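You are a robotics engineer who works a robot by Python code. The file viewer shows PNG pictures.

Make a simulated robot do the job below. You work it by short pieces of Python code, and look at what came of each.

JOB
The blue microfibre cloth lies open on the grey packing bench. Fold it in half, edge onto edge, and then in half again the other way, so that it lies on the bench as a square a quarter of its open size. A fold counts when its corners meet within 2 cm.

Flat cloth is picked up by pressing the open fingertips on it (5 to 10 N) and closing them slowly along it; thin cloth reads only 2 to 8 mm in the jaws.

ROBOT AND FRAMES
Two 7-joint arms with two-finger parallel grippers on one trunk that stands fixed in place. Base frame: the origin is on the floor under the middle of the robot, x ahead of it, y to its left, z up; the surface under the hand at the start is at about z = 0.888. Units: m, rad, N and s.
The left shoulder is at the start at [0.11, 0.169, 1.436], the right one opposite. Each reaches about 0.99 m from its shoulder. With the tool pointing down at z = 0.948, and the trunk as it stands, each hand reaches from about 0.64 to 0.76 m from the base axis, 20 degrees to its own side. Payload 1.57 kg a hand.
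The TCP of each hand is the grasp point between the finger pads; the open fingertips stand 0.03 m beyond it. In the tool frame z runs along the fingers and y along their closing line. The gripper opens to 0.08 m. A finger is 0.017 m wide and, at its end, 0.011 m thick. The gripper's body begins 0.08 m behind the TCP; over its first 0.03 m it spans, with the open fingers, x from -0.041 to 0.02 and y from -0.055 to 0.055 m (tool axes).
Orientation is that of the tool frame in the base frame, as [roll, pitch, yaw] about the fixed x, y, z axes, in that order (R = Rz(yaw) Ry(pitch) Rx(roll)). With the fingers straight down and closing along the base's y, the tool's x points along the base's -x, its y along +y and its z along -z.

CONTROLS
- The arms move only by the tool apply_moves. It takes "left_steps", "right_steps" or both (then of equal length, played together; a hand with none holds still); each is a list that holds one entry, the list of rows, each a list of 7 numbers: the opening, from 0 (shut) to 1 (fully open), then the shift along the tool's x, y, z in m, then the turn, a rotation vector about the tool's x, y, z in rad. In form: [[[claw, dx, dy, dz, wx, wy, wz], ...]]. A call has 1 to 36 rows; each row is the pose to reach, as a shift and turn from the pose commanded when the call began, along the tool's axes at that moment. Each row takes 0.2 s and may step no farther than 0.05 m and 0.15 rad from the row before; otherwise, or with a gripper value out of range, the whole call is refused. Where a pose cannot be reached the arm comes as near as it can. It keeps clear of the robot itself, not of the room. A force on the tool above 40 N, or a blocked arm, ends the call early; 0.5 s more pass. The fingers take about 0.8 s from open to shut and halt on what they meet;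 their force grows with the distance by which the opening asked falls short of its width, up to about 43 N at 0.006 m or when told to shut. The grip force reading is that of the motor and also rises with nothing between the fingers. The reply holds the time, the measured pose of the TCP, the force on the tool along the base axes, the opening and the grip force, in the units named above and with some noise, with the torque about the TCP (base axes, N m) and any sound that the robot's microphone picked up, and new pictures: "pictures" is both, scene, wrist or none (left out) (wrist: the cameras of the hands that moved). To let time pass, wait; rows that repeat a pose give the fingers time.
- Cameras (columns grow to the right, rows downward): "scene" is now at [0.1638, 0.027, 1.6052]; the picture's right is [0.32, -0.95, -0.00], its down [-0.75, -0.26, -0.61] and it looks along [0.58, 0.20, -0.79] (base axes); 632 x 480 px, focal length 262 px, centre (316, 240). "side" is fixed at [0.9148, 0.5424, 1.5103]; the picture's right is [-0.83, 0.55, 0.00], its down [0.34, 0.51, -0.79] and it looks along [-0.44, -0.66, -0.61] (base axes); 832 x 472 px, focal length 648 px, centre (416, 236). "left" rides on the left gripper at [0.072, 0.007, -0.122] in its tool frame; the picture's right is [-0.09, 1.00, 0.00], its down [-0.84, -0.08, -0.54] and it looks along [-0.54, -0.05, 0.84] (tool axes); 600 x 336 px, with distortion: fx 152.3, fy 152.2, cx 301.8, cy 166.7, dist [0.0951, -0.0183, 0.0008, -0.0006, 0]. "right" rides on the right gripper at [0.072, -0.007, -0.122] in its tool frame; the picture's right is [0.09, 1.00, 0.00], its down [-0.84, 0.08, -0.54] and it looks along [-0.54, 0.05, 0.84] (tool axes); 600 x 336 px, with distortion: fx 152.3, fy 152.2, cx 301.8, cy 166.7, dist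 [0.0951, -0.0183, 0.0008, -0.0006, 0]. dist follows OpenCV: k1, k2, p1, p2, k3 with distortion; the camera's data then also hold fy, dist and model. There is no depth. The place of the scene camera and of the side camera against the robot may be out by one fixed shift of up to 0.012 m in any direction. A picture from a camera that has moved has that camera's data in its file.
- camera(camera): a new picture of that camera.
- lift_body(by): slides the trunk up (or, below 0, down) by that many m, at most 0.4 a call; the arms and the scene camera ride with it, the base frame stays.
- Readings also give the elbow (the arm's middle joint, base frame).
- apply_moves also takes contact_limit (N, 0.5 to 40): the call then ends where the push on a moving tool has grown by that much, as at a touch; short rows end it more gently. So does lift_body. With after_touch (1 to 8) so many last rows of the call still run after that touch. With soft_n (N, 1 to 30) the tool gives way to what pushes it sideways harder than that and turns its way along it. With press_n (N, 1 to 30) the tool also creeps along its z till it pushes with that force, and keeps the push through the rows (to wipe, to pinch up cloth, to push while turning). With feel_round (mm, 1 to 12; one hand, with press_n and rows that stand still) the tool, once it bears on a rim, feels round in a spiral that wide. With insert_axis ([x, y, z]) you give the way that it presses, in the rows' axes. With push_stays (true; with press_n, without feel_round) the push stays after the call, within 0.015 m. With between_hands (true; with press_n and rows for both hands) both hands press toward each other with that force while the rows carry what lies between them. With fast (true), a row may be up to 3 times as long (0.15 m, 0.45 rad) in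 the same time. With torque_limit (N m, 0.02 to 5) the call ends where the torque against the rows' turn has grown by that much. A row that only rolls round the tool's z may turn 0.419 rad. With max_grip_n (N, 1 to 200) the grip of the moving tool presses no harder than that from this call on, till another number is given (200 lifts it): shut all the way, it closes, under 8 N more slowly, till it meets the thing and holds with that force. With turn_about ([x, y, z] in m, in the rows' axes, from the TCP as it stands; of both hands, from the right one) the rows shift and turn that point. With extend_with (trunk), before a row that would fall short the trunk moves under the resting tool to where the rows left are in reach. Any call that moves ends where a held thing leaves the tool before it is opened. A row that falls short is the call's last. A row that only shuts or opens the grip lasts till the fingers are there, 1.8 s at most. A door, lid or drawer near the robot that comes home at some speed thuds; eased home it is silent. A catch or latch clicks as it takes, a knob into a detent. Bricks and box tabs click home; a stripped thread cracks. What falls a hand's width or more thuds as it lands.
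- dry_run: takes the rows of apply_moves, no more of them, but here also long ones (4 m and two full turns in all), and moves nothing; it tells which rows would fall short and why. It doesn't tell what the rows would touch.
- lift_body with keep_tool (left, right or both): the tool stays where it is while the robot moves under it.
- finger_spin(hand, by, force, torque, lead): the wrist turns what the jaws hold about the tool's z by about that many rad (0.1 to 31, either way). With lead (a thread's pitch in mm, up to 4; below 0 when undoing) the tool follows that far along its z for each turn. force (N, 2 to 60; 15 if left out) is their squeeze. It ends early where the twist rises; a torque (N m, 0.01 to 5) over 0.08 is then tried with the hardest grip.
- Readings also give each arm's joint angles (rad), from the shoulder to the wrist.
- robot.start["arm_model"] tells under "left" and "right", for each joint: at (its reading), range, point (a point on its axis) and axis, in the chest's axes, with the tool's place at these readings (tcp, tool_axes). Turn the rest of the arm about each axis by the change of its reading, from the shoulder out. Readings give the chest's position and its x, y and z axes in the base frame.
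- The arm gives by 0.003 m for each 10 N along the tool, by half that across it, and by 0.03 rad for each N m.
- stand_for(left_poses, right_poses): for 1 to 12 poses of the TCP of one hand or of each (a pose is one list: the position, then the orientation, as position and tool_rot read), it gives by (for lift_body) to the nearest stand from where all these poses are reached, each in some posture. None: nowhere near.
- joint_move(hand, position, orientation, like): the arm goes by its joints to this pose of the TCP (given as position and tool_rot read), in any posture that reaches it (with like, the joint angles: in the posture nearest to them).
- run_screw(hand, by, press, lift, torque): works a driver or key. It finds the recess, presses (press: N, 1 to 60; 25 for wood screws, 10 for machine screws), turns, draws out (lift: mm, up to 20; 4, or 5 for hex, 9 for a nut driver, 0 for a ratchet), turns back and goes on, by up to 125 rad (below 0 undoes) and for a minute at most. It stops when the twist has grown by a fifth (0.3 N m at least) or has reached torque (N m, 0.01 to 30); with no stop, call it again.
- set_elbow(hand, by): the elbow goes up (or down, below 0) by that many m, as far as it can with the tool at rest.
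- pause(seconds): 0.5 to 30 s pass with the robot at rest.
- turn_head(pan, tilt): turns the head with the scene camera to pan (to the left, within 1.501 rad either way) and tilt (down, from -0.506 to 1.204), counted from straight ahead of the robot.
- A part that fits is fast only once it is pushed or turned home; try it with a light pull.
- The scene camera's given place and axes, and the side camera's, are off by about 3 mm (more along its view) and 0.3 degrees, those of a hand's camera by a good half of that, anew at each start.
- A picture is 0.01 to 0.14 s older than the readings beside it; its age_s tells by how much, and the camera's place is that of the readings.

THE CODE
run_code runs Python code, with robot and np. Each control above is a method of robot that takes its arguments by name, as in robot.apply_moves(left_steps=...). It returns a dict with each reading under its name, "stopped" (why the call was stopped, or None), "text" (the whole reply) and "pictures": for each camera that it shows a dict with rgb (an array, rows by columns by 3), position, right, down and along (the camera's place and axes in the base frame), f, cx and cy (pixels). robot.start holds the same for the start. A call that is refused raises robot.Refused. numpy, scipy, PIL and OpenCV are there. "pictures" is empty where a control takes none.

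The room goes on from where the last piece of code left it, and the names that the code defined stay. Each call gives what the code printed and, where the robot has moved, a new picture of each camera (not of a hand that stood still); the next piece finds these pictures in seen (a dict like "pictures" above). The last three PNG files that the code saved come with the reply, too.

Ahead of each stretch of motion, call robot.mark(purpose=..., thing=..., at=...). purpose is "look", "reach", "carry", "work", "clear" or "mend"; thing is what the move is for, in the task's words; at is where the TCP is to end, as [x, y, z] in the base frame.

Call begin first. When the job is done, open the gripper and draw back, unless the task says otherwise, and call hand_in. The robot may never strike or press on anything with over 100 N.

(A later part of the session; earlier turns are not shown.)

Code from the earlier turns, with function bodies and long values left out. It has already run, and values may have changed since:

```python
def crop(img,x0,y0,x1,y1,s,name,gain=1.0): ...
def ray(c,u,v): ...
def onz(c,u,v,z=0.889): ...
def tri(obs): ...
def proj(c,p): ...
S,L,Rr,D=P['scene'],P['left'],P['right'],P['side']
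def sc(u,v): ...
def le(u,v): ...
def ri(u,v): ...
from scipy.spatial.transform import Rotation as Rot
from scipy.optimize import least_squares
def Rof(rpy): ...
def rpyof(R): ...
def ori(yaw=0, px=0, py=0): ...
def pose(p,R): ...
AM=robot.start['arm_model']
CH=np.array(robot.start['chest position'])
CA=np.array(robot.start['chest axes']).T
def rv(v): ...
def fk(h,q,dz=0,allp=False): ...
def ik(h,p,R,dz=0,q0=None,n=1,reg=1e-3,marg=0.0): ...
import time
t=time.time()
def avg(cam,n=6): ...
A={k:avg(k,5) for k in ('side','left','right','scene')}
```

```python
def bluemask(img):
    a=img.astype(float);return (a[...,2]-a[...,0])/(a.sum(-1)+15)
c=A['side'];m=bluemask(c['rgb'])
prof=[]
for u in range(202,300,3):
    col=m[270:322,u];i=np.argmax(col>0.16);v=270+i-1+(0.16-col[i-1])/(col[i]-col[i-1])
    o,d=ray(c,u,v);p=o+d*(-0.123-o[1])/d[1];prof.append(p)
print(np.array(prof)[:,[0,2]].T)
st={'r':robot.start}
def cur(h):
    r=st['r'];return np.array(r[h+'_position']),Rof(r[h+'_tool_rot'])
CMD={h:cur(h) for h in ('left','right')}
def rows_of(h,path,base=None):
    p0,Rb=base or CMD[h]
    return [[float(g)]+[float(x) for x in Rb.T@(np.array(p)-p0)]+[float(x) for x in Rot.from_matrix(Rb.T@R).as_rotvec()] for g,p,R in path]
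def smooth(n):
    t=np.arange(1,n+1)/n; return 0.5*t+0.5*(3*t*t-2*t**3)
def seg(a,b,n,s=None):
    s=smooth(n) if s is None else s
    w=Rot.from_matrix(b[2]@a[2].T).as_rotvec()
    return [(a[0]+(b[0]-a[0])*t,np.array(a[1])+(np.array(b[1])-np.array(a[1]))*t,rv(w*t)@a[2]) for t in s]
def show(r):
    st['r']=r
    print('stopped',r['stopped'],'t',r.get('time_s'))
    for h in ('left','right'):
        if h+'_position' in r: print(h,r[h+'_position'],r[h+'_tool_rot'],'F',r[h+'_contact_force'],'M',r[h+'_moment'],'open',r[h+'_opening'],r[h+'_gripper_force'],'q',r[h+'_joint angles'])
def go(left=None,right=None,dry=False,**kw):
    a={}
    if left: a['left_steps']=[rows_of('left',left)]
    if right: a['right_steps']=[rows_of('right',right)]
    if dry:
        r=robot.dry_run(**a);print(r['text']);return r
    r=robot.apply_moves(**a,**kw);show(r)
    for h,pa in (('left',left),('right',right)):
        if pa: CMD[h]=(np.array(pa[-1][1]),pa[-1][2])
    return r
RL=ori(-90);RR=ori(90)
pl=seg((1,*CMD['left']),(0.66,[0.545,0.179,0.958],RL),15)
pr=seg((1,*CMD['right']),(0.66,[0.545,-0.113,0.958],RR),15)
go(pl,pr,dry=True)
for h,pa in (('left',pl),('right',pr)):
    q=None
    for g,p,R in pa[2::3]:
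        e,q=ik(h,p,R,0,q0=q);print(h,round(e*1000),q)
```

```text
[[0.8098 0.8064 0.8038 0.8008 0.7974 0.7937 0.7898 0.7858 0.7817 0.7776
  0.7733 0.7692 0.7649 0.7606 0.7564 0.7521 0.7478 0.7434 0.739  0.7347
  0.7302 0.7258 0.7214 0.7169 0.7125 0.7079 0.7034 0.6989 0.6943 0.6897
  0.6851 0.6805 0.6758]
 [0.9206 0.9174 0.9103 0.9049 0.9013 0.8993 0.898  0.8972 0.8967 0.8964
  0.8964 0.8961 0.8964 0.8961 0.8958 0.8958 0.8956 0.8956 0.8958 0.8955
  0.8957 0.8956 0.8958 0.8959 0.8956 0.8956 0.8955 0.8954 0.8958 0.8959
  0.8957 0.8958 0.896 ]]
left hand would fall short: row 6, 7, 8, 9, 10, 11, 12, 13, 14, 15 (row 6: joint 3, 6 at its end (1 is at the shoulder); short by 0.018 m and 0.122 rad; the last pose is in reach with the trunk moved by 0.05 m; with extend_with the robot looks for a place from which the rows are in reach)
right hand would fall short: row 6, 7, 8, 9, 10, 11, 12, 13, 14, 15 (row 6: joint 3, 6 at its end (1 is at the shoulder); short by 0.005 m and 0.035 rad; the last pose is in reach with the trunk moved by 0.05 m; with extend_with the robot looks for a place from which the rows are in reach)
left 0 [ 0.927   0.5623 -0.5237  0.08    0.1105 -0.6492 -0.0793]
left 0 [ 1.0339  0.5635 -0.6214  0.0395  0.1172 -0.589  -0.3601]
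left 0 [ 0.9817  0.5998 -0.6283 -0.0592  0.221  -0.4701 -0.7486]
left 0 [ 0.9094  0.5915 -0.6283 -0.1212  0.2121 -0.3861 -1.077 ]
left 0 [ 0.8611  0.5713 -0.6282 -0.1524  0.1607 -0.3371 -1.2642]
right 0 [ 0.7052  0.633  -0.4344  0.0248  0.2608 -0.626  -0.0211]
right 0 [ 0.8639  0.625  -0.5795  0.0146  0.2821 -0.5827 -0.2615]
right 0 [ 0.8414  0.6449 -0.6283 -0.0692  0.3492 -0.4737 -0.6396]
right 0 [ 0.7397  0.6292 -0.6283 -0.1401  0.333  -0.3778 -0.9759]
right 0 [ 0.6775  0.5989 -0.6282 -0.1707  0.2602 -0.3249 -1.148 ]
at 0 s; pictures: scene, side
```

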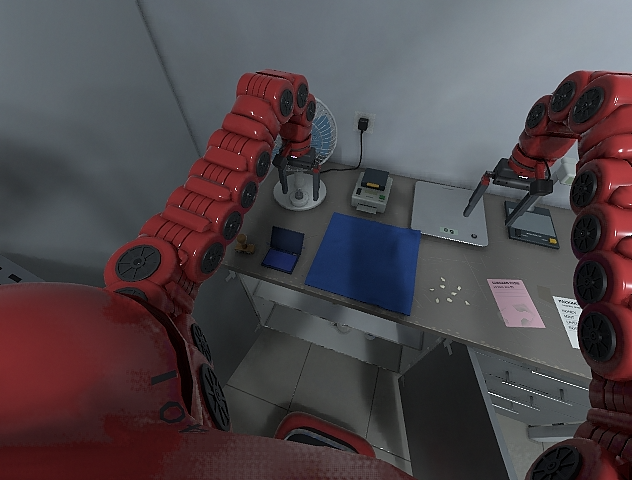

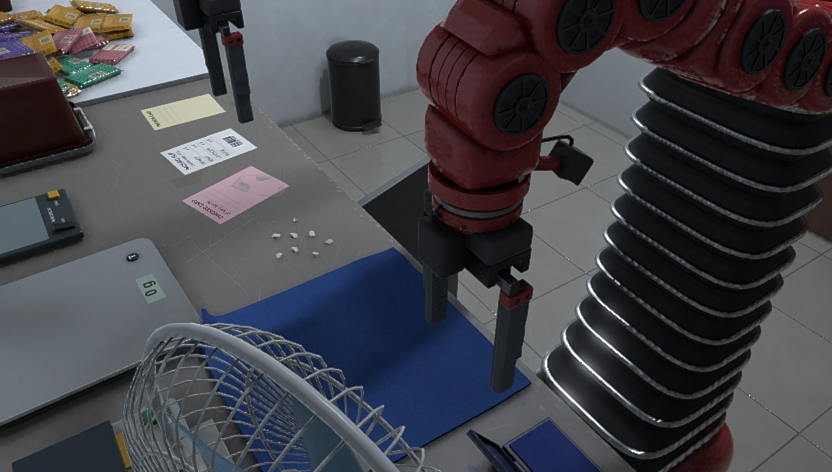

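```python
def test(h,poses,dz=0,pre=True):
    # poses: list of (p,R); trunk rise dz emulated by lowering targets
    path=[(1,np.array(p)-[0,0,dz],R) for p,R in poses]
    r=robot.dry_run(**{h+'_steps':[rows_of(h,path)]});return r['text']
for dz in (0.0,0.04,0.07,0.10):
    for h,y,yaw in (('left',0.179,-90),('right',-0.113,90)):
        p0=CMD[h][0]+[0,0,dz]
        poses=[((p0+[0.545,y,0.958])/2-[0,0,0.03],ori(yaw/2)),([0.545,y,0.958],ori(yaw)),([0.545,y,0.918],ori(yaw)),([0.535,y,0.99],ori(yaw,-10)),([0.53,y,1.07],ori(yaw,-20)),([0.58,y,1.02],ori(yaw,-20)),([0.645,y,0.93],ori(yaw,-12)),([0.66,y,0.96],ori(yaw,-8))]
        print(dz,test(h,poses,dz))
```

```text
0.0 left hand would fall short: row 1, 2, 3, 4, 5 (row 1: joint 3, 6 at its end (1 is at the shoulder); short by 0.065 m and 0.384 rad; another posture of the arm reaches the last pose; with extend_with the robot looks for a place from which the rows are in reach)
0.0 right hand would fall short: row 1, 2, 3, 4, 5 (row 1: joint 3, 6 at its end (1 is at the shoulder); short by 0.052 m and 0.262 rad; another posture of the arm reaches the last pose; with extend_with the robot looks for a place from which the rows are in reach)
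0.04 left hand would fall short: row 1, 2, 3, 4, 5, 6 (row 1: joint 3, 6 at its end (1 is at the shoulder); short by 0.075 m and 0.384 rad; another posture of the arm reaches the last pose; with extend_with the robot looks for a place from which the rows are in reach)
0.04 right hand would fall short: row 1, 2, 3, 4, 5, 6 (row 1: joint 3, 6 at its end (1 is at the shoulder); short by 0.058 m and 0.262 rad; another posture of the arm reaches the last pose; with extend_with the robot looks for a place from which the rows are in reach)
0.07 left hand would fall short: row 1, 2, 3, 4, 5, 6 (row 1: joint 3, 6 at its end (1 is at the shoulder); short by 0.081 m and 0.384 rad; another posture of the arm reaches the last pose; with extend_with the robot looks for a place from which the rows are in reach)
0.07 right hand would fall short: row 1, 2, 3, 4, 5, 7 (row 1: joint 3, 6 at its end (1 is at the shoulder); short by 0.055 m and 0.227 rad; another posture of the arm reaches the last pose; with extend_with the robot looks for a place from which the rows are in reach)
0.1 left hand would fall short: row 1, 2, 3, 4, 5, 7 (row 1: joint 3, 6 at its end (1 is at the shoulder); short by 0.086 m and 0.384 rad; another posture of the arm reaches the last pose; with extend_with the robot looks for a place from which the rows are in reach)
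0.1 right hand would fall short: row 1, 2, 3, 4, 5, 7 (row 1: joint 3, 6 at its end (1 is at the shoulder); short by 0.067 m and 0.262 rad; another posture of the arm reaches the last pose; with extend_with the robot looks for a place from which the rows are in reach)
at 0 s; pictures: scene, side
```

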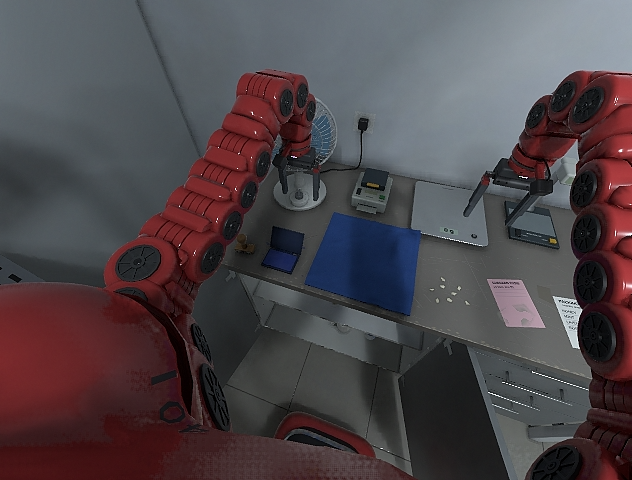

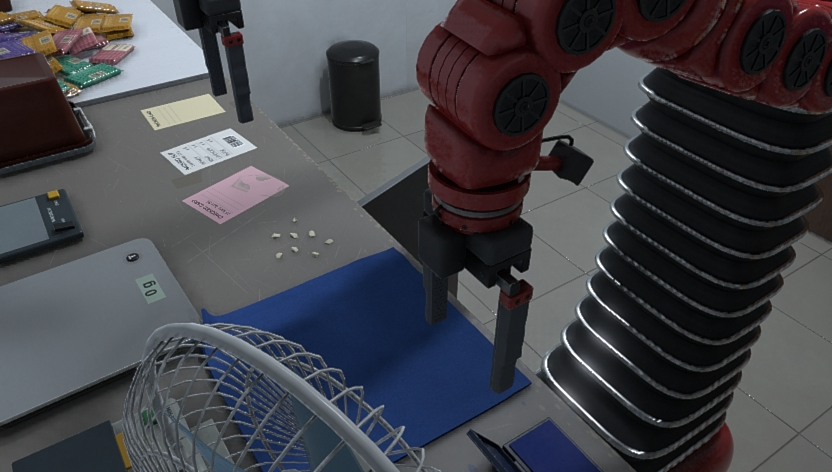

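```python
def bez(ps,n,s=None):
    from math import comb
    s=smooth(n) if s is None else s
    k=len(ps)-1
    return [sum(comb(k,i)*t**i*(1-t)**(k-i)*np.array(ps[i],float) for i in range(k+1)) for t in s]
for dz in (0,0.05):
  for h,y,yaw in (('left',0.179,-90),('right',-0.113,90)):
    for cx,cz,ln in ((0.68,0.96,0),(0.72,0.94,0),(0.62,1.0,-25)):
        p0=CMD[h][0]+[0,0,dz];n=16;s=smooth(n)
        ps=bez([p0,[cx,(p0[1]+y)/2,cz],[0.545,y,0.958]],n)
        poses=[(p,ori(yaw*t,ln*np.sin(np.pi*t))) for p,t in zip(ps,s)]
        print(dz,cx,cz,ln,test(h,poses,dz)[:170])
```

```text
0 0.68 0.96 0 left hand would fall short: row 9, 10, 11, 12, 13, 14, 15, 16 (row 9: joint 2, 3 at its end (1 is at the shoulder); short by 0.012 m and 0.07 rad; the last pose is in rea
0 0.72 0.94 0 left hand would fall short: row 11, 12, 13, 14, 15, 16 (row 11: joint 2, 3 at its end (1 is at the shoulder); short by 0.013 m and 0.087 rad; the last pose is in reach wi
0 0.62 1.0 -25 left hand would fall short: row 6, 7, 13, 14, 15, 16 (row 6: joint 6 at its end (1 is at the shoulder); short by 0.007 m and 0.052 rad; the last pose is in reach with the
0 0.68 0.96 0 right hand would fall short: row 9, 10, 11, 12, 13, 14, 15, 16 (row 9: joint 2, 3 at its end (1 is at the shoulder); short by 0.01 m and 0.052 rad; the last pose is in re
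0 0.72 0.94 0 right hand would fall short: row 11, 12, 13, 14, 15, 16 (row 11: joint 2, 3 at its end (1 is at the shoulder); short by 0.012 m and 0.052 rad; the last pose is in reach w
0 0.62 1.0 -25 right hand would fall short: row 5, 6, 7, 13, 14, 15, 16 (row 5: joint 6 at its end (1 is at the shoulder); short by 0.022 m and 0.122 rad; the last pose is in reach with
0.05 0.68 0.96 0 left hand would fall short: row 11, 12, 13, 14, 15, 16 (row 11: joint 2, 3 at its end (1 is at the shoulder); short by 0.018 m and 0.122 rad; another posture of the arm r
0.05 0.72 0.94 0 left hand would fall short: row 12, 13, 14, 15, 16 (row 12: joint 2, 3 at its end (1 is at the shoulder); short by 0.007 m and 0.035 rad; another posture of the arm reach
0.05 0.62 1.0 -25 left hand would fall short: row 6, 7, 14, 15, 16 (row 6: joint 6 at its end (1 is at the shoulder); short by 0.008 m and 0.052 rad; another posture of the arm reaches the
0.05 0.68 0.96 0 right hand would fall short: row 11, 12, 13, 14, 15, 16 (row 11: joint 2, 3 at its end (1 is at the shoulder); short by 0.021 m and 0.122 rad; another posture of the arm 
0.05 0.72 0.94 0 right hand would fall short: row 12, 13, 14, 15, 16 (row 12: joint 2, 3 at its end (1 is at the shoulder); short by 0.006 m and 0.035 rad; another posture of the arm reac
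0.05 0.62 1.0 -25 right hand would fall short: row 5, 6, 7, 14, 15, 16 (row 5: joint 6 at its end (1 is at the shoulder); short by 0.018 m and 0.087 rad; another posture of the arm reaches
at 0 s; pictures: scene, side
```

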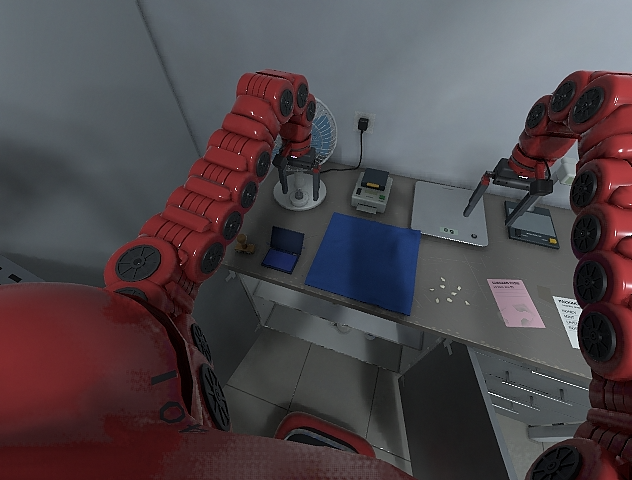

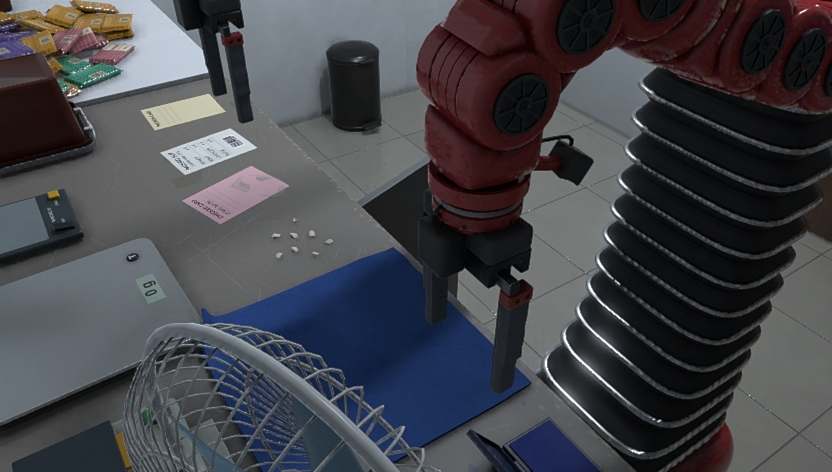

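```python
def ikq3(h,p,R,dz,q3,q0):
    q0=np.array(q0,float);idx=[0,1,3,4,5,6]
    def full(x):
        q=q0.copy();q[idx]=x;q[2]=q3;return q
    def f(x):
        a,b=fk(h,full(x),dz);return np.r_[a-p,0.2*Rot.from_matrix(b@R.T).as_rotvec()]
    s=least_squares(f,q0[idx],max_nfev=50);return np.linalg.norm(s.fun),full(s.x)
def margin(h,q):
    rg=np.array(AM[h]['range']);sc_=np.linalg.norm(np.array(AM[h]['axis']),axis=1)
    return np.min(np.minimum(q-rg[:,0],rg[:,1]-q)*sc_)
for h,y,yaw in (('left',0.179,-90),('right',-0.113,90)):
  for dz in (0,0.05,0.1,0.14):
    print(h,dz)
    for p,ln in (([0.545,y,0.958],0),([0.545,y,0.918],0),([0.53,y,1.06],-15),([0.645,y,0.93],-10)):
        q=np.array([0.1,0.55,0,-0.2,0,-0.3,-1.5]);out=[]
        for q3 in np.arange(0,-0.63,-0.1):
            e,q=ikq3(h,np.array(p),ori(yaw,ln),dz,q3,q);out.append((margin(h,q) if e<1e-3 else -9,q))
        print('  ',p,ln,np.round([o[0] for o in out],2),np.round(max(out,key=lambda o:o[0])[1],2))
```

```text
left 0
   [0.545, 0.179, 0.958] 0 [0.12 0.12 0.14 0.18 0.2  0.2  0.06] [ 0.54  0.58 -0.4  -0.23  0.17 -0.26 -1.44]
   [0.545, 0.179, 0.918] 0 [0.2  0.19 0.21 0.26 0.33 0.26 0.06] [ 0.54  0.53 -0.4  -0.21  0.02 -0.24 -1.32]
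   [0.53, 0.179, 1.06] -15 [-0.   -0.01 -0.02 -0.04 -0.06 -0.07 -0.07] [ 0.07  0.65  0.   -0.23 -0.02 -0.43 -1.63]
   [0.645, 0.179, 0.93] -10 [ 0.43  0.44  0.39  0.28 -9.   -9.   -9.  ] [ 0.19  0.47 -0.1   0.01 -0.03 -0.54 -1.56]
left 0.05
   [0.545, 0.179, 0.958] 0 [0.22 0.22 0.24 0.28 0.35 0.26 0.06] [ 0.54  0.52 -0.4  -0.21 -0.02 -0.24 -1.3 ]
   [0.545, 0.179, 0.918] 0 [0.33 0.32 0.34 0.38 0.45 0.26 0.06] [ 0.55  0.47 -0.4  -0.18 -0.18 -0.24 -1.19]
   [0.53, 0.179, 1.06] -15 [0.13 0.13 0.12 0.11 0.11 0.11 0.06] [ 0.07  0.6   0.   -0.22 -0.02 -0.39 -1.63]
   [0.645, 0.179, 0.93] -10 [ 0.32  0.34  0.25 -9.   -9.   -9.   -9.  ] [ 0.19  0.4  -0.1   0.08 -0.07 -0.57 -1.57]
left 0.1
   [0.545, 0.179, 0.958] 0 [0.36 0.36 0.37 0.41 0.46 0.26 0.06] [ 0.55  0.45 -0.4  -0.18 -0.22 -0.24 -1.17]
   [0.545, 0.179, 0.918] 0 [0.5  0.5  0.51 0.55 0.46 0.26 0.06] [ 0.44  0.42 -0.3  -0.16 -0.28 -0.23 -1.21]
   [0.53, 0.179, 1.06] -15 [0.27 0.27 0.27 0.27 0.28 0.26 0.06] [ 0.57  0.55 -0.4  -0.16  0.12 -0.41 -1.41]
   [0.645, 0.179, 0.93] -10 [-9 -9 -9 -9 -9 -9 -9] [ 0.06  0.34  0.    0.16 -0.01 -0.59 -1.63]
left 0.14
   [0.545, 0.179, 0.958] 0 [0.5  0.5  0.51 0.55 0.46 0.26 0.06] [ 0.44  0.42 -0.3  -0.16 -0.28 -0.23 -1.21]
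   [0.545, 0.179, 0.918] 0 [0.68 0.67 0.68 0.66 0.46 0.26 0.06] [ 0.33  0.38 -0.2  -0.13 -0.26 -0.23 -1.33]
   [0.53, 0.179, 1.06] -15 [0.38 0.38 0.39 0.4  0.43 0.26 0.06] [ 0.58  0.5  -0.4  -0.14  0.02 -0.41 -1.35]
   [0.645, 0.179, 0.93] -10 [-9 -9 -9 -9 -9 -9 -9] [ 0.06  0.31  0.    0.16 -0.01 -0.55 -1.63]
right 0
   [0.545, -0.113, 0.958] 0 [0.02 0.02 0.04 0.09 0.15 0.14 0.06] [ 0.37  0.6  -0.4  -0.25  0.23 -0.24 -1.33]
   [0.545, -0.113, 0.918] 0 [0.1  0.1  0.12 0.17 0.25 0.26 0.06] [ 0.5   0.54 -0.5  -0.2   0.07 -0.26 -1.12]
   [0.53, -0.113, 1.06] -15 [-0.05 -0.06 -0.07 -0.09 -0.11 -0.14 -0.15] [-0.07  0.66  0.   -0.26  0.02 -0.4  -1.51]
   [0.645, -0.113, 0.93] -10 [ 0.47  0.47  0.48  0.36 -9.   -9.   -9.  ] [ 0.2   0.48 -0.2  -0.01 -0.02 -0.52 -1.37]
right 0.05
   [0.545, -0.113, 0.958] 0 [0.12 0.12 0.15 0.2  0.28 0.26 0.06] [ 0.37  0.53 -0.4  -0.23  0.04 -0.23 -1.17]
   [0.545, -0.113, 0.918] 0 [0.23 0.23 0.26 0.3  0.38 0.26 0.06] [ 0.38  0.49 -0.4  -0.2  -0.13 -0.23 -1.05]
   [0.53, -0.113, 1.06] -15 [0.08 0.08 0.07 0.06 0.05 0.05 0.06] [-0.07  0.62  0.   -0.25  0.02 -0.37 -1.51]
   [0.645, -0.113, 0.93] -10 [ 0.46  0.46  0.38 -9.   -9.   -9.   -9.  ] [-0.06  0.43  0.    0.03  0.01 -0.53 -1.51]
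right 0.1
   [0.545, -0.113, 0.958] 0 [0.27 0.26 0.29 0.33 0.41 0.26 0.06] [ 0.38  0.47 -0.4  -0.19 -0.17 -0.23 -1.03]
   [0.545, -0.113, 0.918] 0 [0.41 0.41 0.43 0.47 0.46 0.26 0.06] [ 0.27  0.43 -0.3  -0.18 -0.25 -0.22 -1.06]
   [0.53, -0.113, 1.06] -15 [0.22 0.22 0.22 0.22 0.22 0.25 0.06] [ 0.56  0.56 -0.5  -0.15  0.22 -0.43 -1.23]
   [0.645, -0.113, 0.93] -10 [-9 -9 -9 -9 -9 -9 -9] [-0.06  0.35  0.    0.14  0.01 -0.58 -1.51]
right 0.14
   [0.545, -0.113, 0.958] 0 [0.41 0.41 0.43 0.47 0.46 0.26 0.06] [ 0.27  0.43 -0.3  -0.18 -0.25 -0.22 -1.06]
   [0.545, -0.113, 0.918] 0 [0.59 0.58 0.6  0.65 0.46 0.26 0.06] [ 0.29  0.39 -0.3  -0.13 -0.35 -0.24 -1.04]
   [0.53, -0.113, 1.06] -15 [0.33 0.33 0.34 0.35 0.37 0.26 0.06] [ 0.43  0.52 -0.4  -0.16  0.1  -0.39 -1.25]
   [0.645, -0.113, 0.93] -10 [-9 -9 -9 -9 -9 -9 -9] [-0.06  0.33  0.    0.14  0.01 -0.54 -1.51]
at 0 s; pictures: none, as the robot has not moved
```

```python
LIKE={}
for h,y,yaw in (('left',0.179,-90),('right',-0.113,90)):
    e,q=ikq3(h,np.array([0.545,y,0.965]),ori(yaw),0.05,-0.33,[0.4,0.52,-0.3,-0.2,0,-0.25,-1.3]);LIKE[h]=q
    print(h,e,q)
    q0=np.array(robot.start[h+'_joint angles'])
    for t in np.linspace(0,1,9):
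        qq=q0+(q-q0)*t;p,R=fk(h,qq,0.05);print('  ',p,R[:,2],fk(h,qq,0.05,True)[3])
print('fan base',tri([sc(277,180),le(1017,525),ri(755,535)]))
```

```text
left 7.054232399453883e-11 [ 0.4546  0.5271 -0.33   -0.2254  0.0104 -0.2259 -1.3734]
   [0.6683 0.2596 1.1812] [ 0.0049  0.0003 -1.    ] [0.4768 0.2796 1.3956]
   [0.672  0.2473 1.1455] [ 0.0066 -0.009  -1.    ] [0.483  0.2689 1.3928]
   [0.6695 0.2353 1.1104] [ 0.0075 -0.0137 -0.9999] [0.4887 0.2579 1.3898]
   [0.6609 0.2239 1.0769] [ 0.0077 -0.0146 -0.9999] [0.494  0.2465 1.3867]
   [0.6465 0.2132 1.046 ] [ 0.0073 -0.0128 -0.9999] [0.4989 0.2348 1.3834]
   [0.6269 0.2033 1.0186] [ 0.0063 -0.0094 -1.    ] [0.5033 0.2228 1.3799]
   [0.6029 0.1943 0.9956] [ 0.0048 -0.0054 -1.    ] [0.5073 0.2106 1.3763]
   [0.5753 0.1862 0.9775] [ 0.0028 -0.002  -1.    ] [0.5107 0.198  1.3726]
   [0.545 0.179 0.965] [-0.  0. -1.] [0.5136 0.1853 1.3687]
right 7.069825620944789e-09 [ 0.2814  0.5437 -0.33   -0.2463  0.0623 -0.2113 -1.2435]
   [ 0.6912 -0.2068  1.2211] [ 0.0045  0.0014 -1.    ] [ 0.4989 -0.2354  1.4469]
   [ 0.6918 -0.1905  1.1797] [ 0.0051  0.0156 -0.9999] [ 0.5041 -0.2224  1.4378]
   [ 0.6861 -0.175   1.1392] [ 0.0049  0.0225 -0.9998] [ 0.5086 -0.209   1.4287]
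   [ 0.6741 -0.1608  1.1006] [ 0.0044  0.0234 -0.9997] [ 0.5124 -0.1952  1.4194]
   [ 0.6566 -0.1479  1.0647] [ 0.0038  0.02   -0.9998] [ 0.5154 -0.181   1.41  ]
   [ 0.634  -0.1367  1.0326] [ 0.0031  0.0142 -0.9999] [ 0.5177 -0.1665  1.4006]
   [ 0.6073 -0.1271  1.0049] [ 0.0025  0.0078 -1.    ] [ 0.5191 -0.1518  1.3911]
   [ 0.5773 -0.1193  0.9822] [ 0.0016  0.0026 -1.    ] [ 0.5197 -0.1368  1.3815]
   [ 0.545 -0.113  0.965] [-0. -0. -1.] [ 0.5195 -0.1217  1.3718]
fan base (array([0.8386, 0.3333, 0.9324]), [0.0059, 0.0056, 0.0003])
at 0 s; pictures: none, as the robot has not moved
```

```python
robot.mark(purpose='reach',thing='near corners of the blue microfibre cloth',at=[0.545,0.179,0.965])
r=robot.lift_body(by=0.05);show(r);print(r['chest position'])
r=robot.joint_move(hand='left',position=[0.545,0.179,0.965],orientation=[float(x) for x in rpyof(RL)],like=[float(x) for x in LIKE['left']]);show(r)
robot.mark(purpose='reach',thing='near right corner of the blue microfibre cloth',at=[0.545,-0.113,0.965])
r=robot.joint_move(hand='right',position=[0.545,-0.113,0.965],orientation=[float(x) for x in rpyof(RR)],like=[float(x) for x in LIKE['right']]);show(r)
print(r['text'])
CMD['left']=(np.array([0.545,0.179,0.965]),RL);CMD['right']=(np.array([0.545,-0.113,0.965]),RR)
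```

```text
stopped None t 1.3
left [0.6739, 0.2578, 1.1776] [-3.139, -0.003, -3.14] F [-0.5, 0.1, 1.1] M [-0.01, -0.02, -0.02] open 0.08 0.0 q [0.84, 0.564, -0.449, 0.108, 0.11, -0.693, 0.108]
right [0.6947, -0.2095, 1.2169] [-3.141, -0.004, 3.14] F [-0.3, -0.9, 0.7] M [-0.01, 0.0, -0.01] open 0.08 0.0 q [0.586, 0.632, -0.33, 0.047, 0.218, -0.67, 0.145]
[0.0034, -0.0003, 1.4011]
stopped None t 6.0
left [0.545, 0.1798, 0.9655] [-3.139, 0.002, 1.574] F [-0.2, -0.2, 0.3] M [0.03, 0.02, 0.0] open 0.08 0.1 q [-0.332, 0.152, 0.555, 0.428, 1.176, -0.695, -1.094]
right [0.6943, -0.2097, 1.217] [-3.141, -0.002, 3.14] F [-0.1, 0.6, -0.3] M [-0.04, -0.03, 0.02] open 0.08 0.1 q [0.581, 0.63, -0.328, 0.049, 0.215, -0.672, 0.143]
stopped None t 10.6
left [0.545, 0.18, 0.9654] [-3.139, 0.004, 1.574] F [-0.4, 0.3, 0.6] M [-0.02, -0.03, 0.0] open 0.08 0.1 q [-0.332, 0.152, 0.55, 0.426, 1.168, -0.695, -1.098]
right [0.545, -0.1143, 0.9654] [3.139, -0.001, -1.572] F [-0.8, 0.9, 0.1] M [-0.02, -0.01, -0.01] open 0.08 0.1 q [-0.513, 0.154, 0.56, 0.415, 1.162, -0.691, -0.963]
time_s: 10.6
left_position: [0.545, 0.18, 0.9654]
left_tool_rot: [-3.139, 0.004, 1.574]
left_contact_force: [-0.4, 0.3, 0.6]
left_moment: [-0.02, -0.03, 0.0]
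left_opening: 0.08
left_gripper_force: 0.1
left_joint angles: [-0.332, 0.152, 0.55, 0.426, 1.168, -0.695, -1.098]
left_elbow: [0.3707, 0.2652, 1.184]
right_position: [0.545, -0.1143, 0.9654]
right_tool_rot: [3.139, -0.001, -1.572]
right_contact_force: [-0.8, 0.9, 0.1]
right_moment: [-0.02, -0.01, -0.01]
right_opening: 0.08
right_gripper_force: 0.1
right_joint angles: [-0.513, 0.154, 0.56, 0.415, 1.162, -0.691, -0.963]
right_elbow: [0.3827, -0.2237, 1.1836]
trunk travel left (down, up): [-0.8, 0.09]
chest position: [0.0047, 0.0003, 1.401]
chest axes: [[1.0, 0.0, -0.0027], [0.0, 1.0, -0.0001], [0.0027, 0.0001, 1.0]]
head pan, tilt: [0.33, 0.906]
at 11 s; pictures: scene, right, left, side
```

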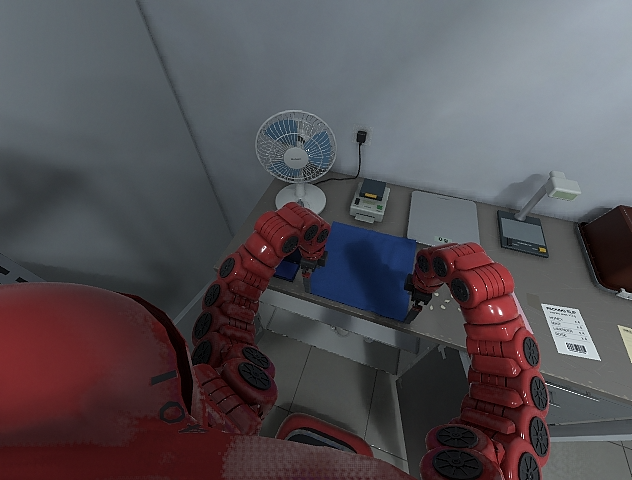

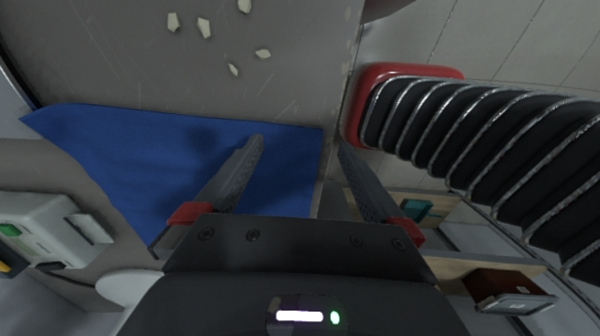

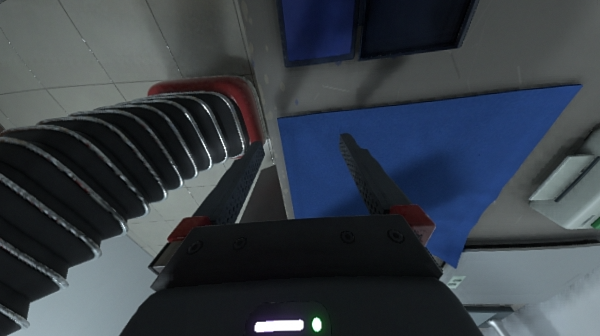

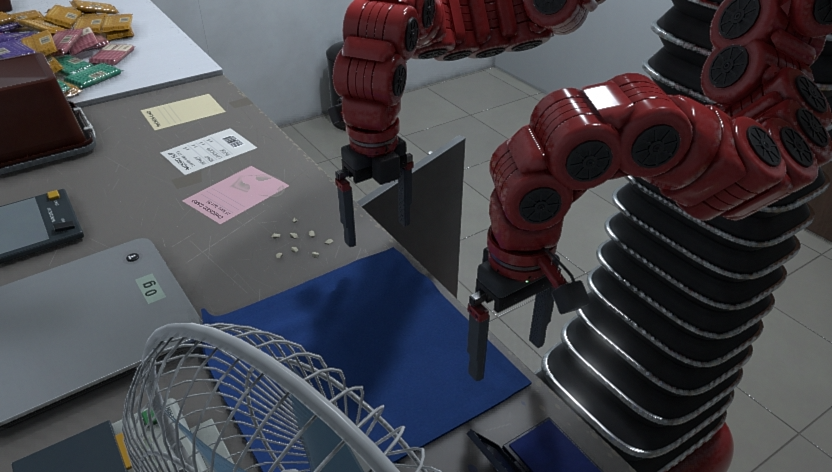

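```python
L1=avg('left',3);R1=avg('right',3)
crop(L1['rgb'],220,60,420,220,5,'a.png',2.0);crop(R1['rgb'],200,70,400,230,5,'b.png',2.0)
def line(h,poses,step=0.02):
    out=[];a=(1,*CMD[h])
    for p,R in poses:
        b=(1,np.array(p),R);n=max(1,int(np.ceil(max(np.linalg.norm(b[1]-a[1])/step,np.linalg.norm(Rot.from_matrix(R@a[2].T).as_rotvec())/0.14))))
        out+=[(p,R) for g,p,R in seg(a,b,n,np.arange(1,n+1)/n)];a=b
    return out
for h,y,yaw in (('left',0.179,-90),('right',-0.113,90)):
    print(test(h,line(h,[([0.545,y,0.915],ori(yaw))])))
    for ln in (0,10,20):
        ps=line(h,[([0.545,y,0.915],ori(yaw)),([0.53,y,1.07],ori(yaw,ln)),([0.645,y,0.93],ori(yaw,0))]);print(len(ps),ln,test(h,ps))
```

```text
every row is in reach
21 0 left hand would fall short: row 7, 8, 9, 10, 11, 12, 13, 14, 15, 16 (row 7: joint 3, 6 at its end (1 is at the shoulder); short by 0.005 m and 0.0 rad; another posture of the arm reaches the last pose; with extend_with the robot looks for a place from which the rows are in reach)
21 10 left hand would fall short: row 10, 11, 12, 13 (row 10: joint 3, 6 at its end (1 is at the shoulder); short by 0.011 m and 0.0 rad; another posture of the arm reaches the last pose; with extend_with the robot looks for a place from which the rows are in reach)
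21 20 every row is in reach
every row is in reach
21 0 right hand would fall short: row 7, 8, 9, 10, 11, 12, 13, 14, 15, 16 (row 7: joint 3, 6 at its end (1 is at the shoulder); short by 0.005 m and 0.0 rad; another posture of the arm reaches the last pose; with extend_with the robot looks for a place from which the rows are in reach)
21 10 right hand would fall short: row 10, 11, 12, 13 (row 10: joint 3, 6 at its end (1 is at the shoulder); short by 0.022 m and 0.017 rad; another posture of the arm reaches the last pose; with extend_with the robot looks for a place from which the rows are in reach)
21 20 every row is in reach
at 11 s; pictures: scene, side, a.png, b.png
```

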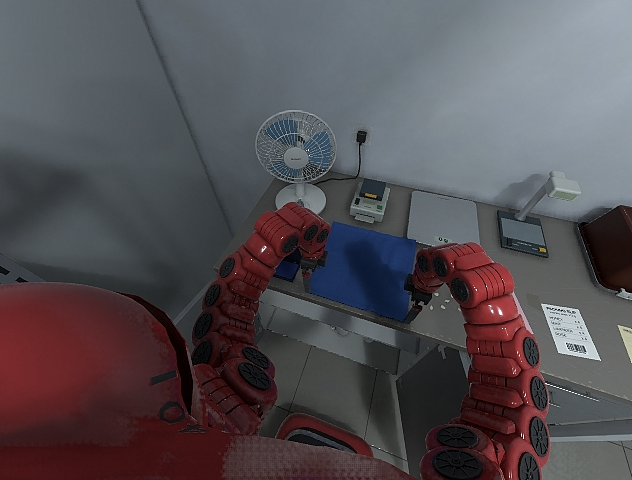

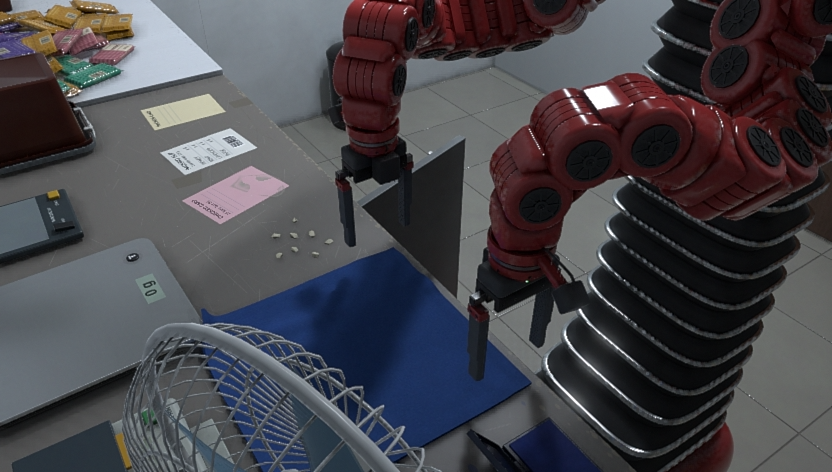

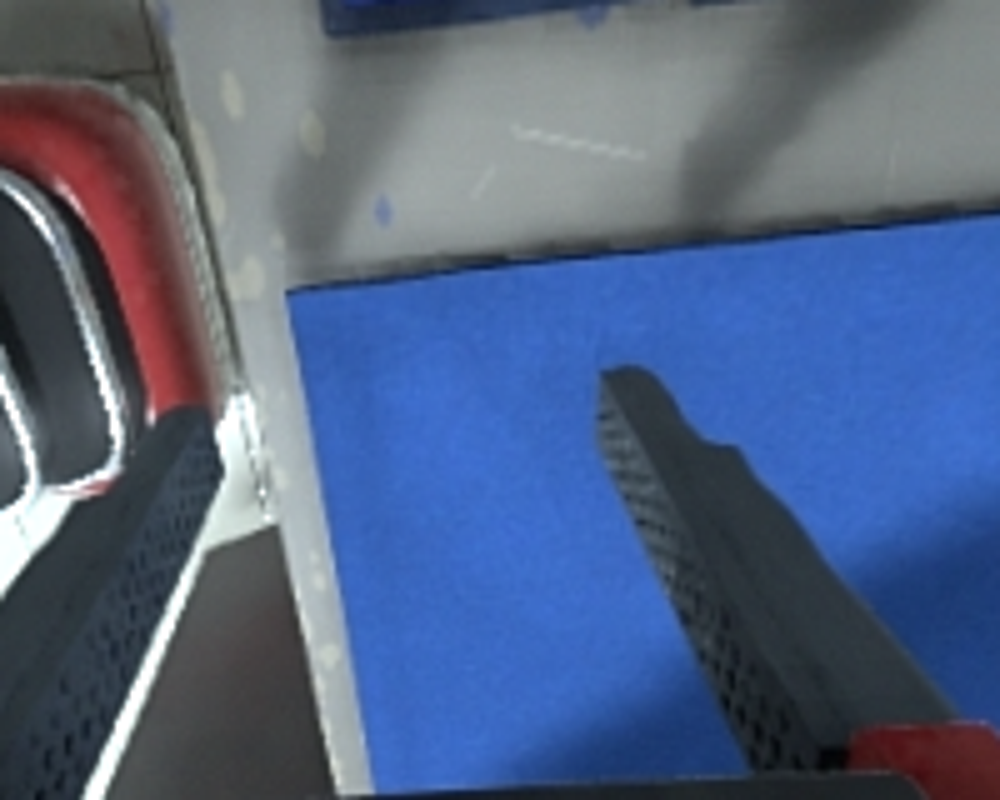

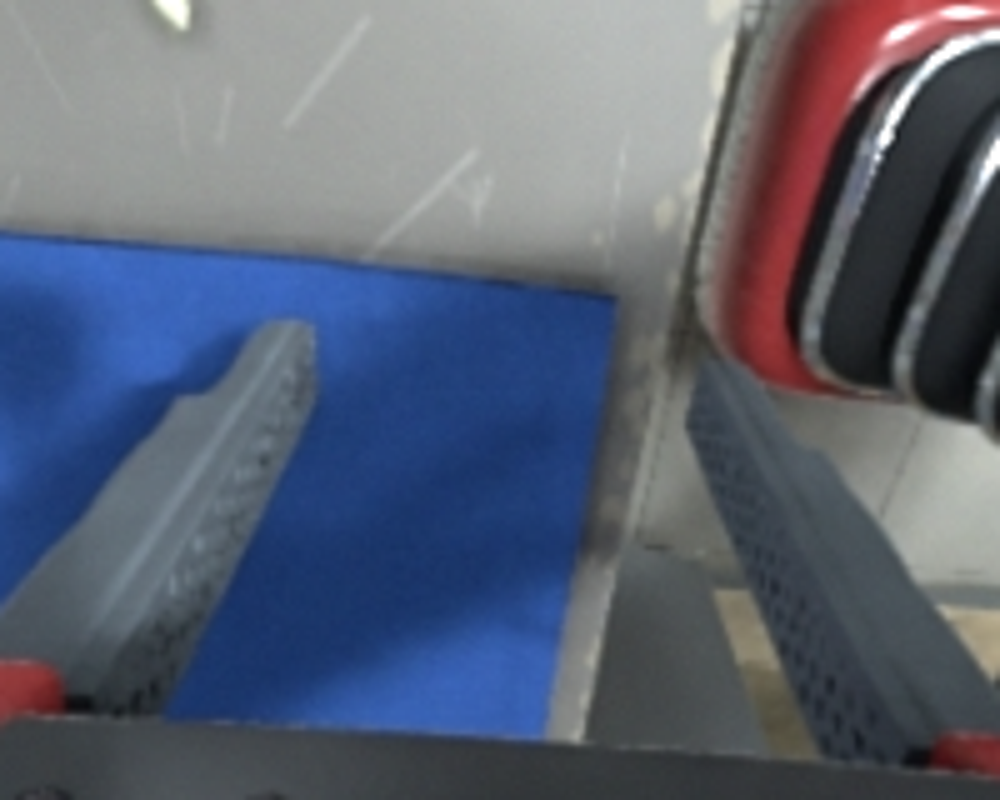

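```python
l1=lambda u,v:(L1,220+u/5-.5,60+v/5-.5)
r1=lambda u,v:(R1,200+u/5-.5,70+v/5-.5)
print('NL',onz(*l1(287,292),z=.891),tri([l1(287,292),ri(879,29)]),tri([l1(287,292),(D,531,382)]))
print('near edge L',onz(*l1(372,790),z=.891),'side L',onz(*l1(1000,214),z=.891),'bench',onz(*l1(335,790),z=.888),onz(*l1(165,20),z=.888))
print('NR',onz(*r1(616,297),z=.891),tri([r1(616,297),le(170,57)]),tri([r1(616,297),(D,394,248)]))
print('near edge R',onz(*r1(548,735),z=.891),'side R',onz(*r1(0,233),z=.891),'bench',onz(*r1(583,738),z=.888),onz(*r1(735,20),z=.888))
print('FL',onz(L1,582,85,.891),tri([(L1,582,85),le(857,506)]))
for c,h in ((L1,'left'),(R1,'right')):
    p,R=cur(h)
    print(h,[proj(c,p+R@np.array([sx*0.0085,sy*0.04,0.03])) for sy in (-1,1) for sx in (1,-1)])
print(l1(603,370)[1:],l1(210,408)[1:],l1(225,462)[1:],r1(316,325)[1:],r1(700,362)[1:])
```

```text
NL [0.515  0.2012 0.891 ] (array([0.5136, 0.1998, 0.8859]), [0.0004, 0.0004]) (array([0.5199, 0.2003, 0.9037]), [0.0049, 0.0049])
near edge L [0.5138 0.0089 0.891 ] side L [0.6838 0.2015 0.891 ] bench [0.4987 0.0066 0.888 ] [0.4995 0.2572 0.888 ]
NR [ 0.5195 -0.1206  0.891 ] (array([ 0.5163, -0.121 ,  0.8933]), [0.0035, 0.0035]) (array([ 0.5186, -0.121 ,  0.894 ]), [0.0015, 0.0015])
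near edge R [0.517  0.0522 0.891 ] side R [ 0.6711 -0.1212  0.891 ] bench [0.5027 0.0563 0.888 ] [ 0.5039 -0.1817  0.888 ]
FL [0.8424 0.2009 0.891 ] (array([0.821 , 0.2021, 0.9057]), [0.0026, 0.0026])
left [array([264.2276, 142.5182]), array([267.6921, 156.3307]), array([339.1399, 135.8754]), array([338.4662, 150.3882])]
right [array([265.5918, 135.493 ]), array([266.2313, 150.243 ]), array([341.6271, 142.1   ]), array([337.9944, 156.1139])]
(340.1, 133.5) (261.5, 141.1) (264.5, 151.9) (262.7, 134.5) (339.5, 141.9)
at 11 s; pictures: none, as the robot has not moved
```

```python
robot.mark(purpose='reach',thing='near corners of the blue microfibre cloth',at=[0.540,0.185,0.919])
pl=seg((1,*CMD['left']),(0.52,[0.5405,0.185,0.926],RL),6)
pr=seg((1,*CMD['right']),(0.52,[0.5415,-0.107,0.926],RR),6)
r=go(pl,pr)
pl=[(0.52,*CMD['left'])]*6;pr=[(0.52,*CMD['right'])]*6
r=go(pl,pr,press_n=7);print(r['text'])
def wr(n=1,box=(200,70,400,220),s=5):
    global L1,R1
    L1=avg('left',n);R1=avg('right',n)
    crop(L1['rgb'],*box,s,'a.png',2.0);crop(R1['rgb'],*box,s,'b.png',2.0)
wr()
```

```text
stopped None t 12.2
left [0.5411, 0.1855, 0.9257] [3.14, 0.001, 1.574] F [0.4, 0.3, 0.5] M [0.01, 0.0, 0.02] open 0.042 0.0 q [-0.367, 0.124, 0.545, 0.408, 1.112, -0.656, -1.141]
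right [0.5417, -0.1074, 0.9273] [3.141, 0.001, -1.572] F [0.3, 0.5, -0.1] M [0.0, 0.03, 0.0] open 0.0417 0.0 q [-0.56, 0.129, 0.543, 0.4, 1.098, -0.656, -0.979]
stopped None t 13.6
left [0.5401, 0.1854, 0.9205] [3.136, 0.0, 1.574] F [0.2, 0.9, 6.7] M [0.05, -0.02, 0.02] open 0.042 0.1 q [-0.379, 0.12, 0.543, 0.403, 1.098, -0.649, -1.148]
right [0.5408, -0.1072, 0.9208] [-3.138, 0.001, -1.574] F [-1.3, -0.5, 6.9] M [0.01, -0.1, -0.04] open 0.0417 0.0 q [-0.574, 0.126, 0.541, 0.394, 1.084, -0.649, -0.99]
time_s: 13.6
left_position: [0.5401, 0.1854, 0.9205]
left_tool_rot: [3.136, 0.0, 1.574]
left_contact_force: [0.2, 0.9, 6.7]
left_mean force: [0.35, 0.06, 2.73]
left_moment: [0.05, -0.02, 0.02]
left_opening: 0.042
left_gripper_force: 0.1
left_joint angles: [-0.379, 0.12, 0.543, 0.403, 1.098, -0.649, -1.148]
left_elbow: [0.3585, 0.2626, 1.1558]
right_position: [0.5408, -0.1072, 0.9208]
right_tool_rot: [-3.138, 0.001, -1.574]
right_contact_force: [-1.3, -0.5, 6.9]
right_mean force: [0.03, -0.26, 2.91]
right_moment: [0.01, -0.1, -0.04]
right_opening: 0.0417
right_gripper_force: 0.0
right_joint angles: [-0.574, 0.126, 0.541, 0.394, 1.084, -0.649, -0.99]
right_elbow: [0.3727, -0.2131, 1.158]
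left joints allow a turn about the tool's z of: [1.745, -4.189]
right joints allow a turn about the tool's z of: [4.014, -1.92]
trunk travel left (down, up): [-0.8, 0.09]
chest position: [0.0016, 0.0005, 1.4019]
chest axes: [[1.0, 0.0, -0.0013], [0.0, 1.0, -0.0001], [0.0013, 0.0001, 1.0]]
head pan, tilt: [0.33, 0.906]
at 14 s; pictures: scene, right, left, side, a.png, b.png
```

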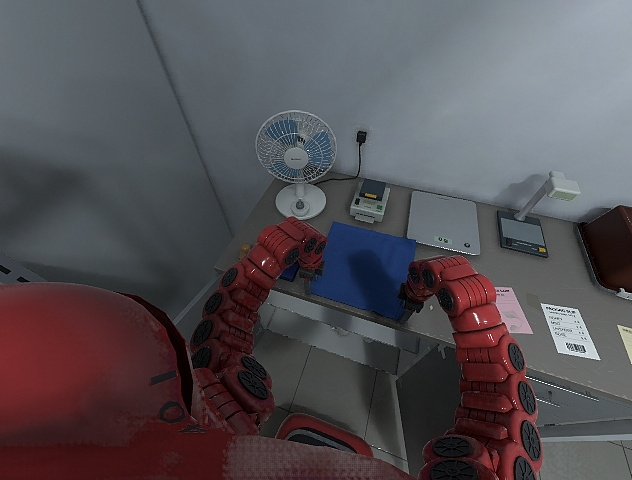

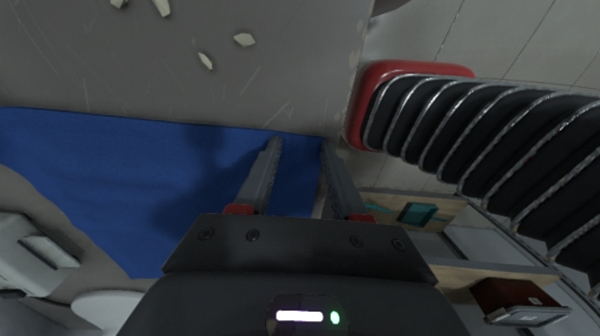

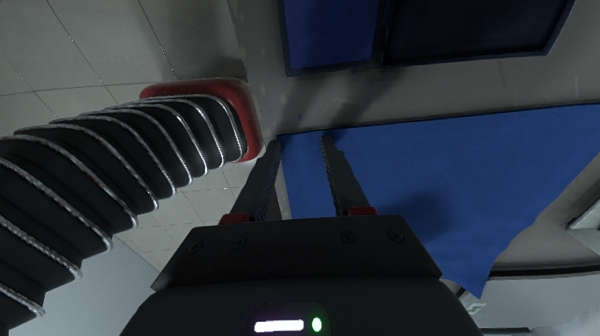

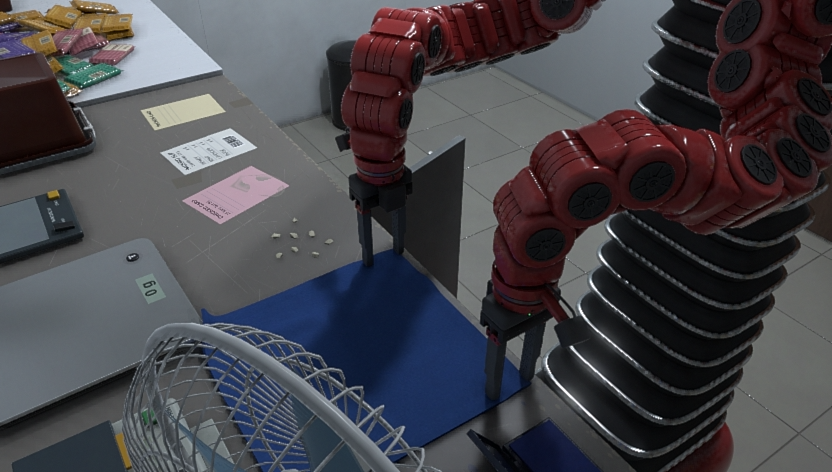

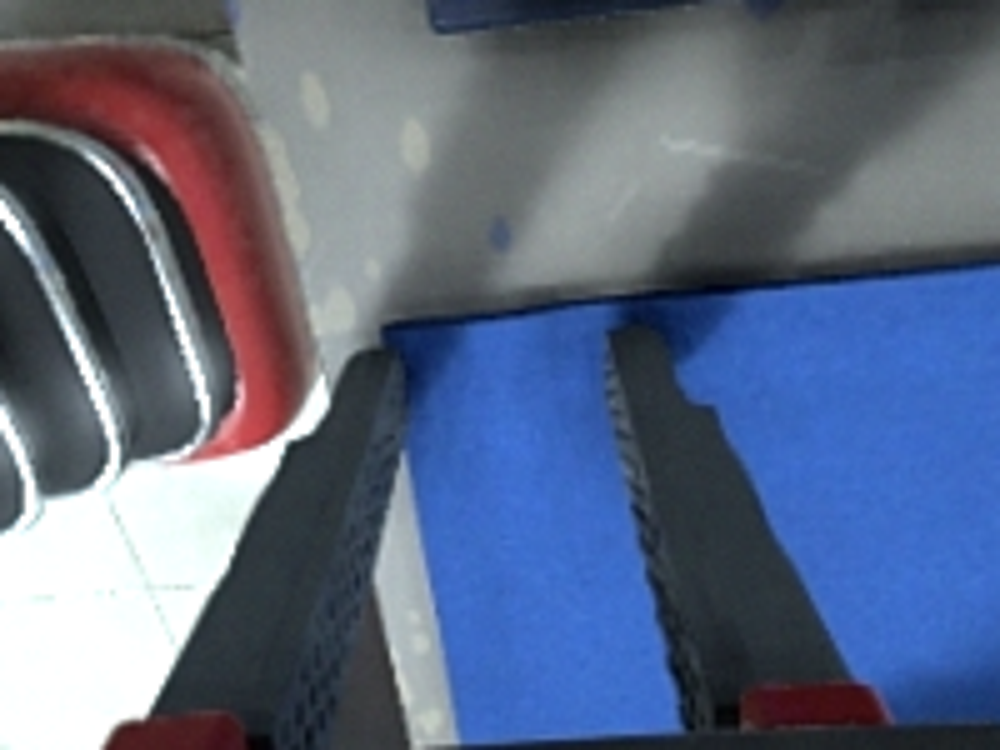

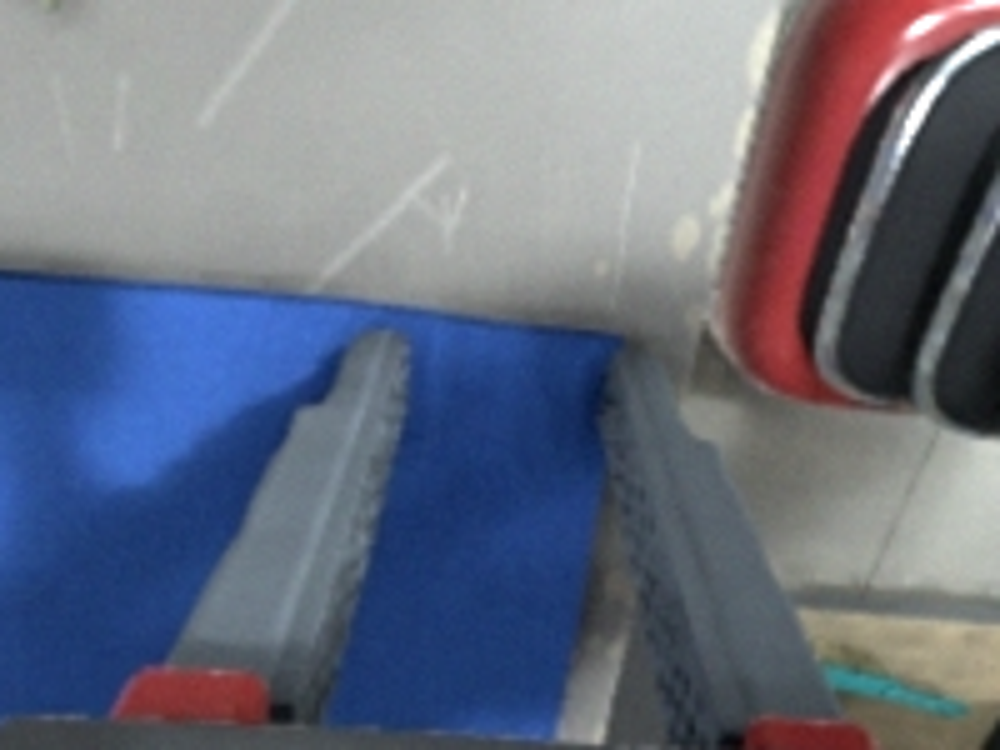

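```python
robot.mark(purpose='work',thing='pinch up the near corners of the blue microfibre cloth',at=[0.540,0.185,0.919])
gs=list(np.linspace(0.52,0,11)[1:])+[0,0]
r=go([(g,*CMD['left']) for g in gs],[(g,*CMD['right']) for g in gs],press_n=7)
wr()
crop(robot.camera(camera='side')['pictures']['side']['rgb'],300,200,580,440,4,'c.png',1.8)
```

```text
stopped None t 23.0
left [0.5406, 0.1855, 0.9205] [-3.141, 0.001, 1.566] F [0.7, -0.8, 7.3] M [0.0, -0.02, -0.02] open 0.0071 23.9 q [-0.379, 0.122, 0.539, 0.401, 1.094, -0.651, -1.159]
right [0.5409, -0.1069, 0.9208] [-3.137, -0.002, -1.566] F [1.3, 0.4, 7.4] M [0.02, -0.03, -0.02] open 0.006 29.2 q [-0.572, 0.126, 0.539, 0.396, 1.079, -0.649, -0.991]
at 23 s; pictures: scene, right, left, side, a.png, b.png, c.png
```

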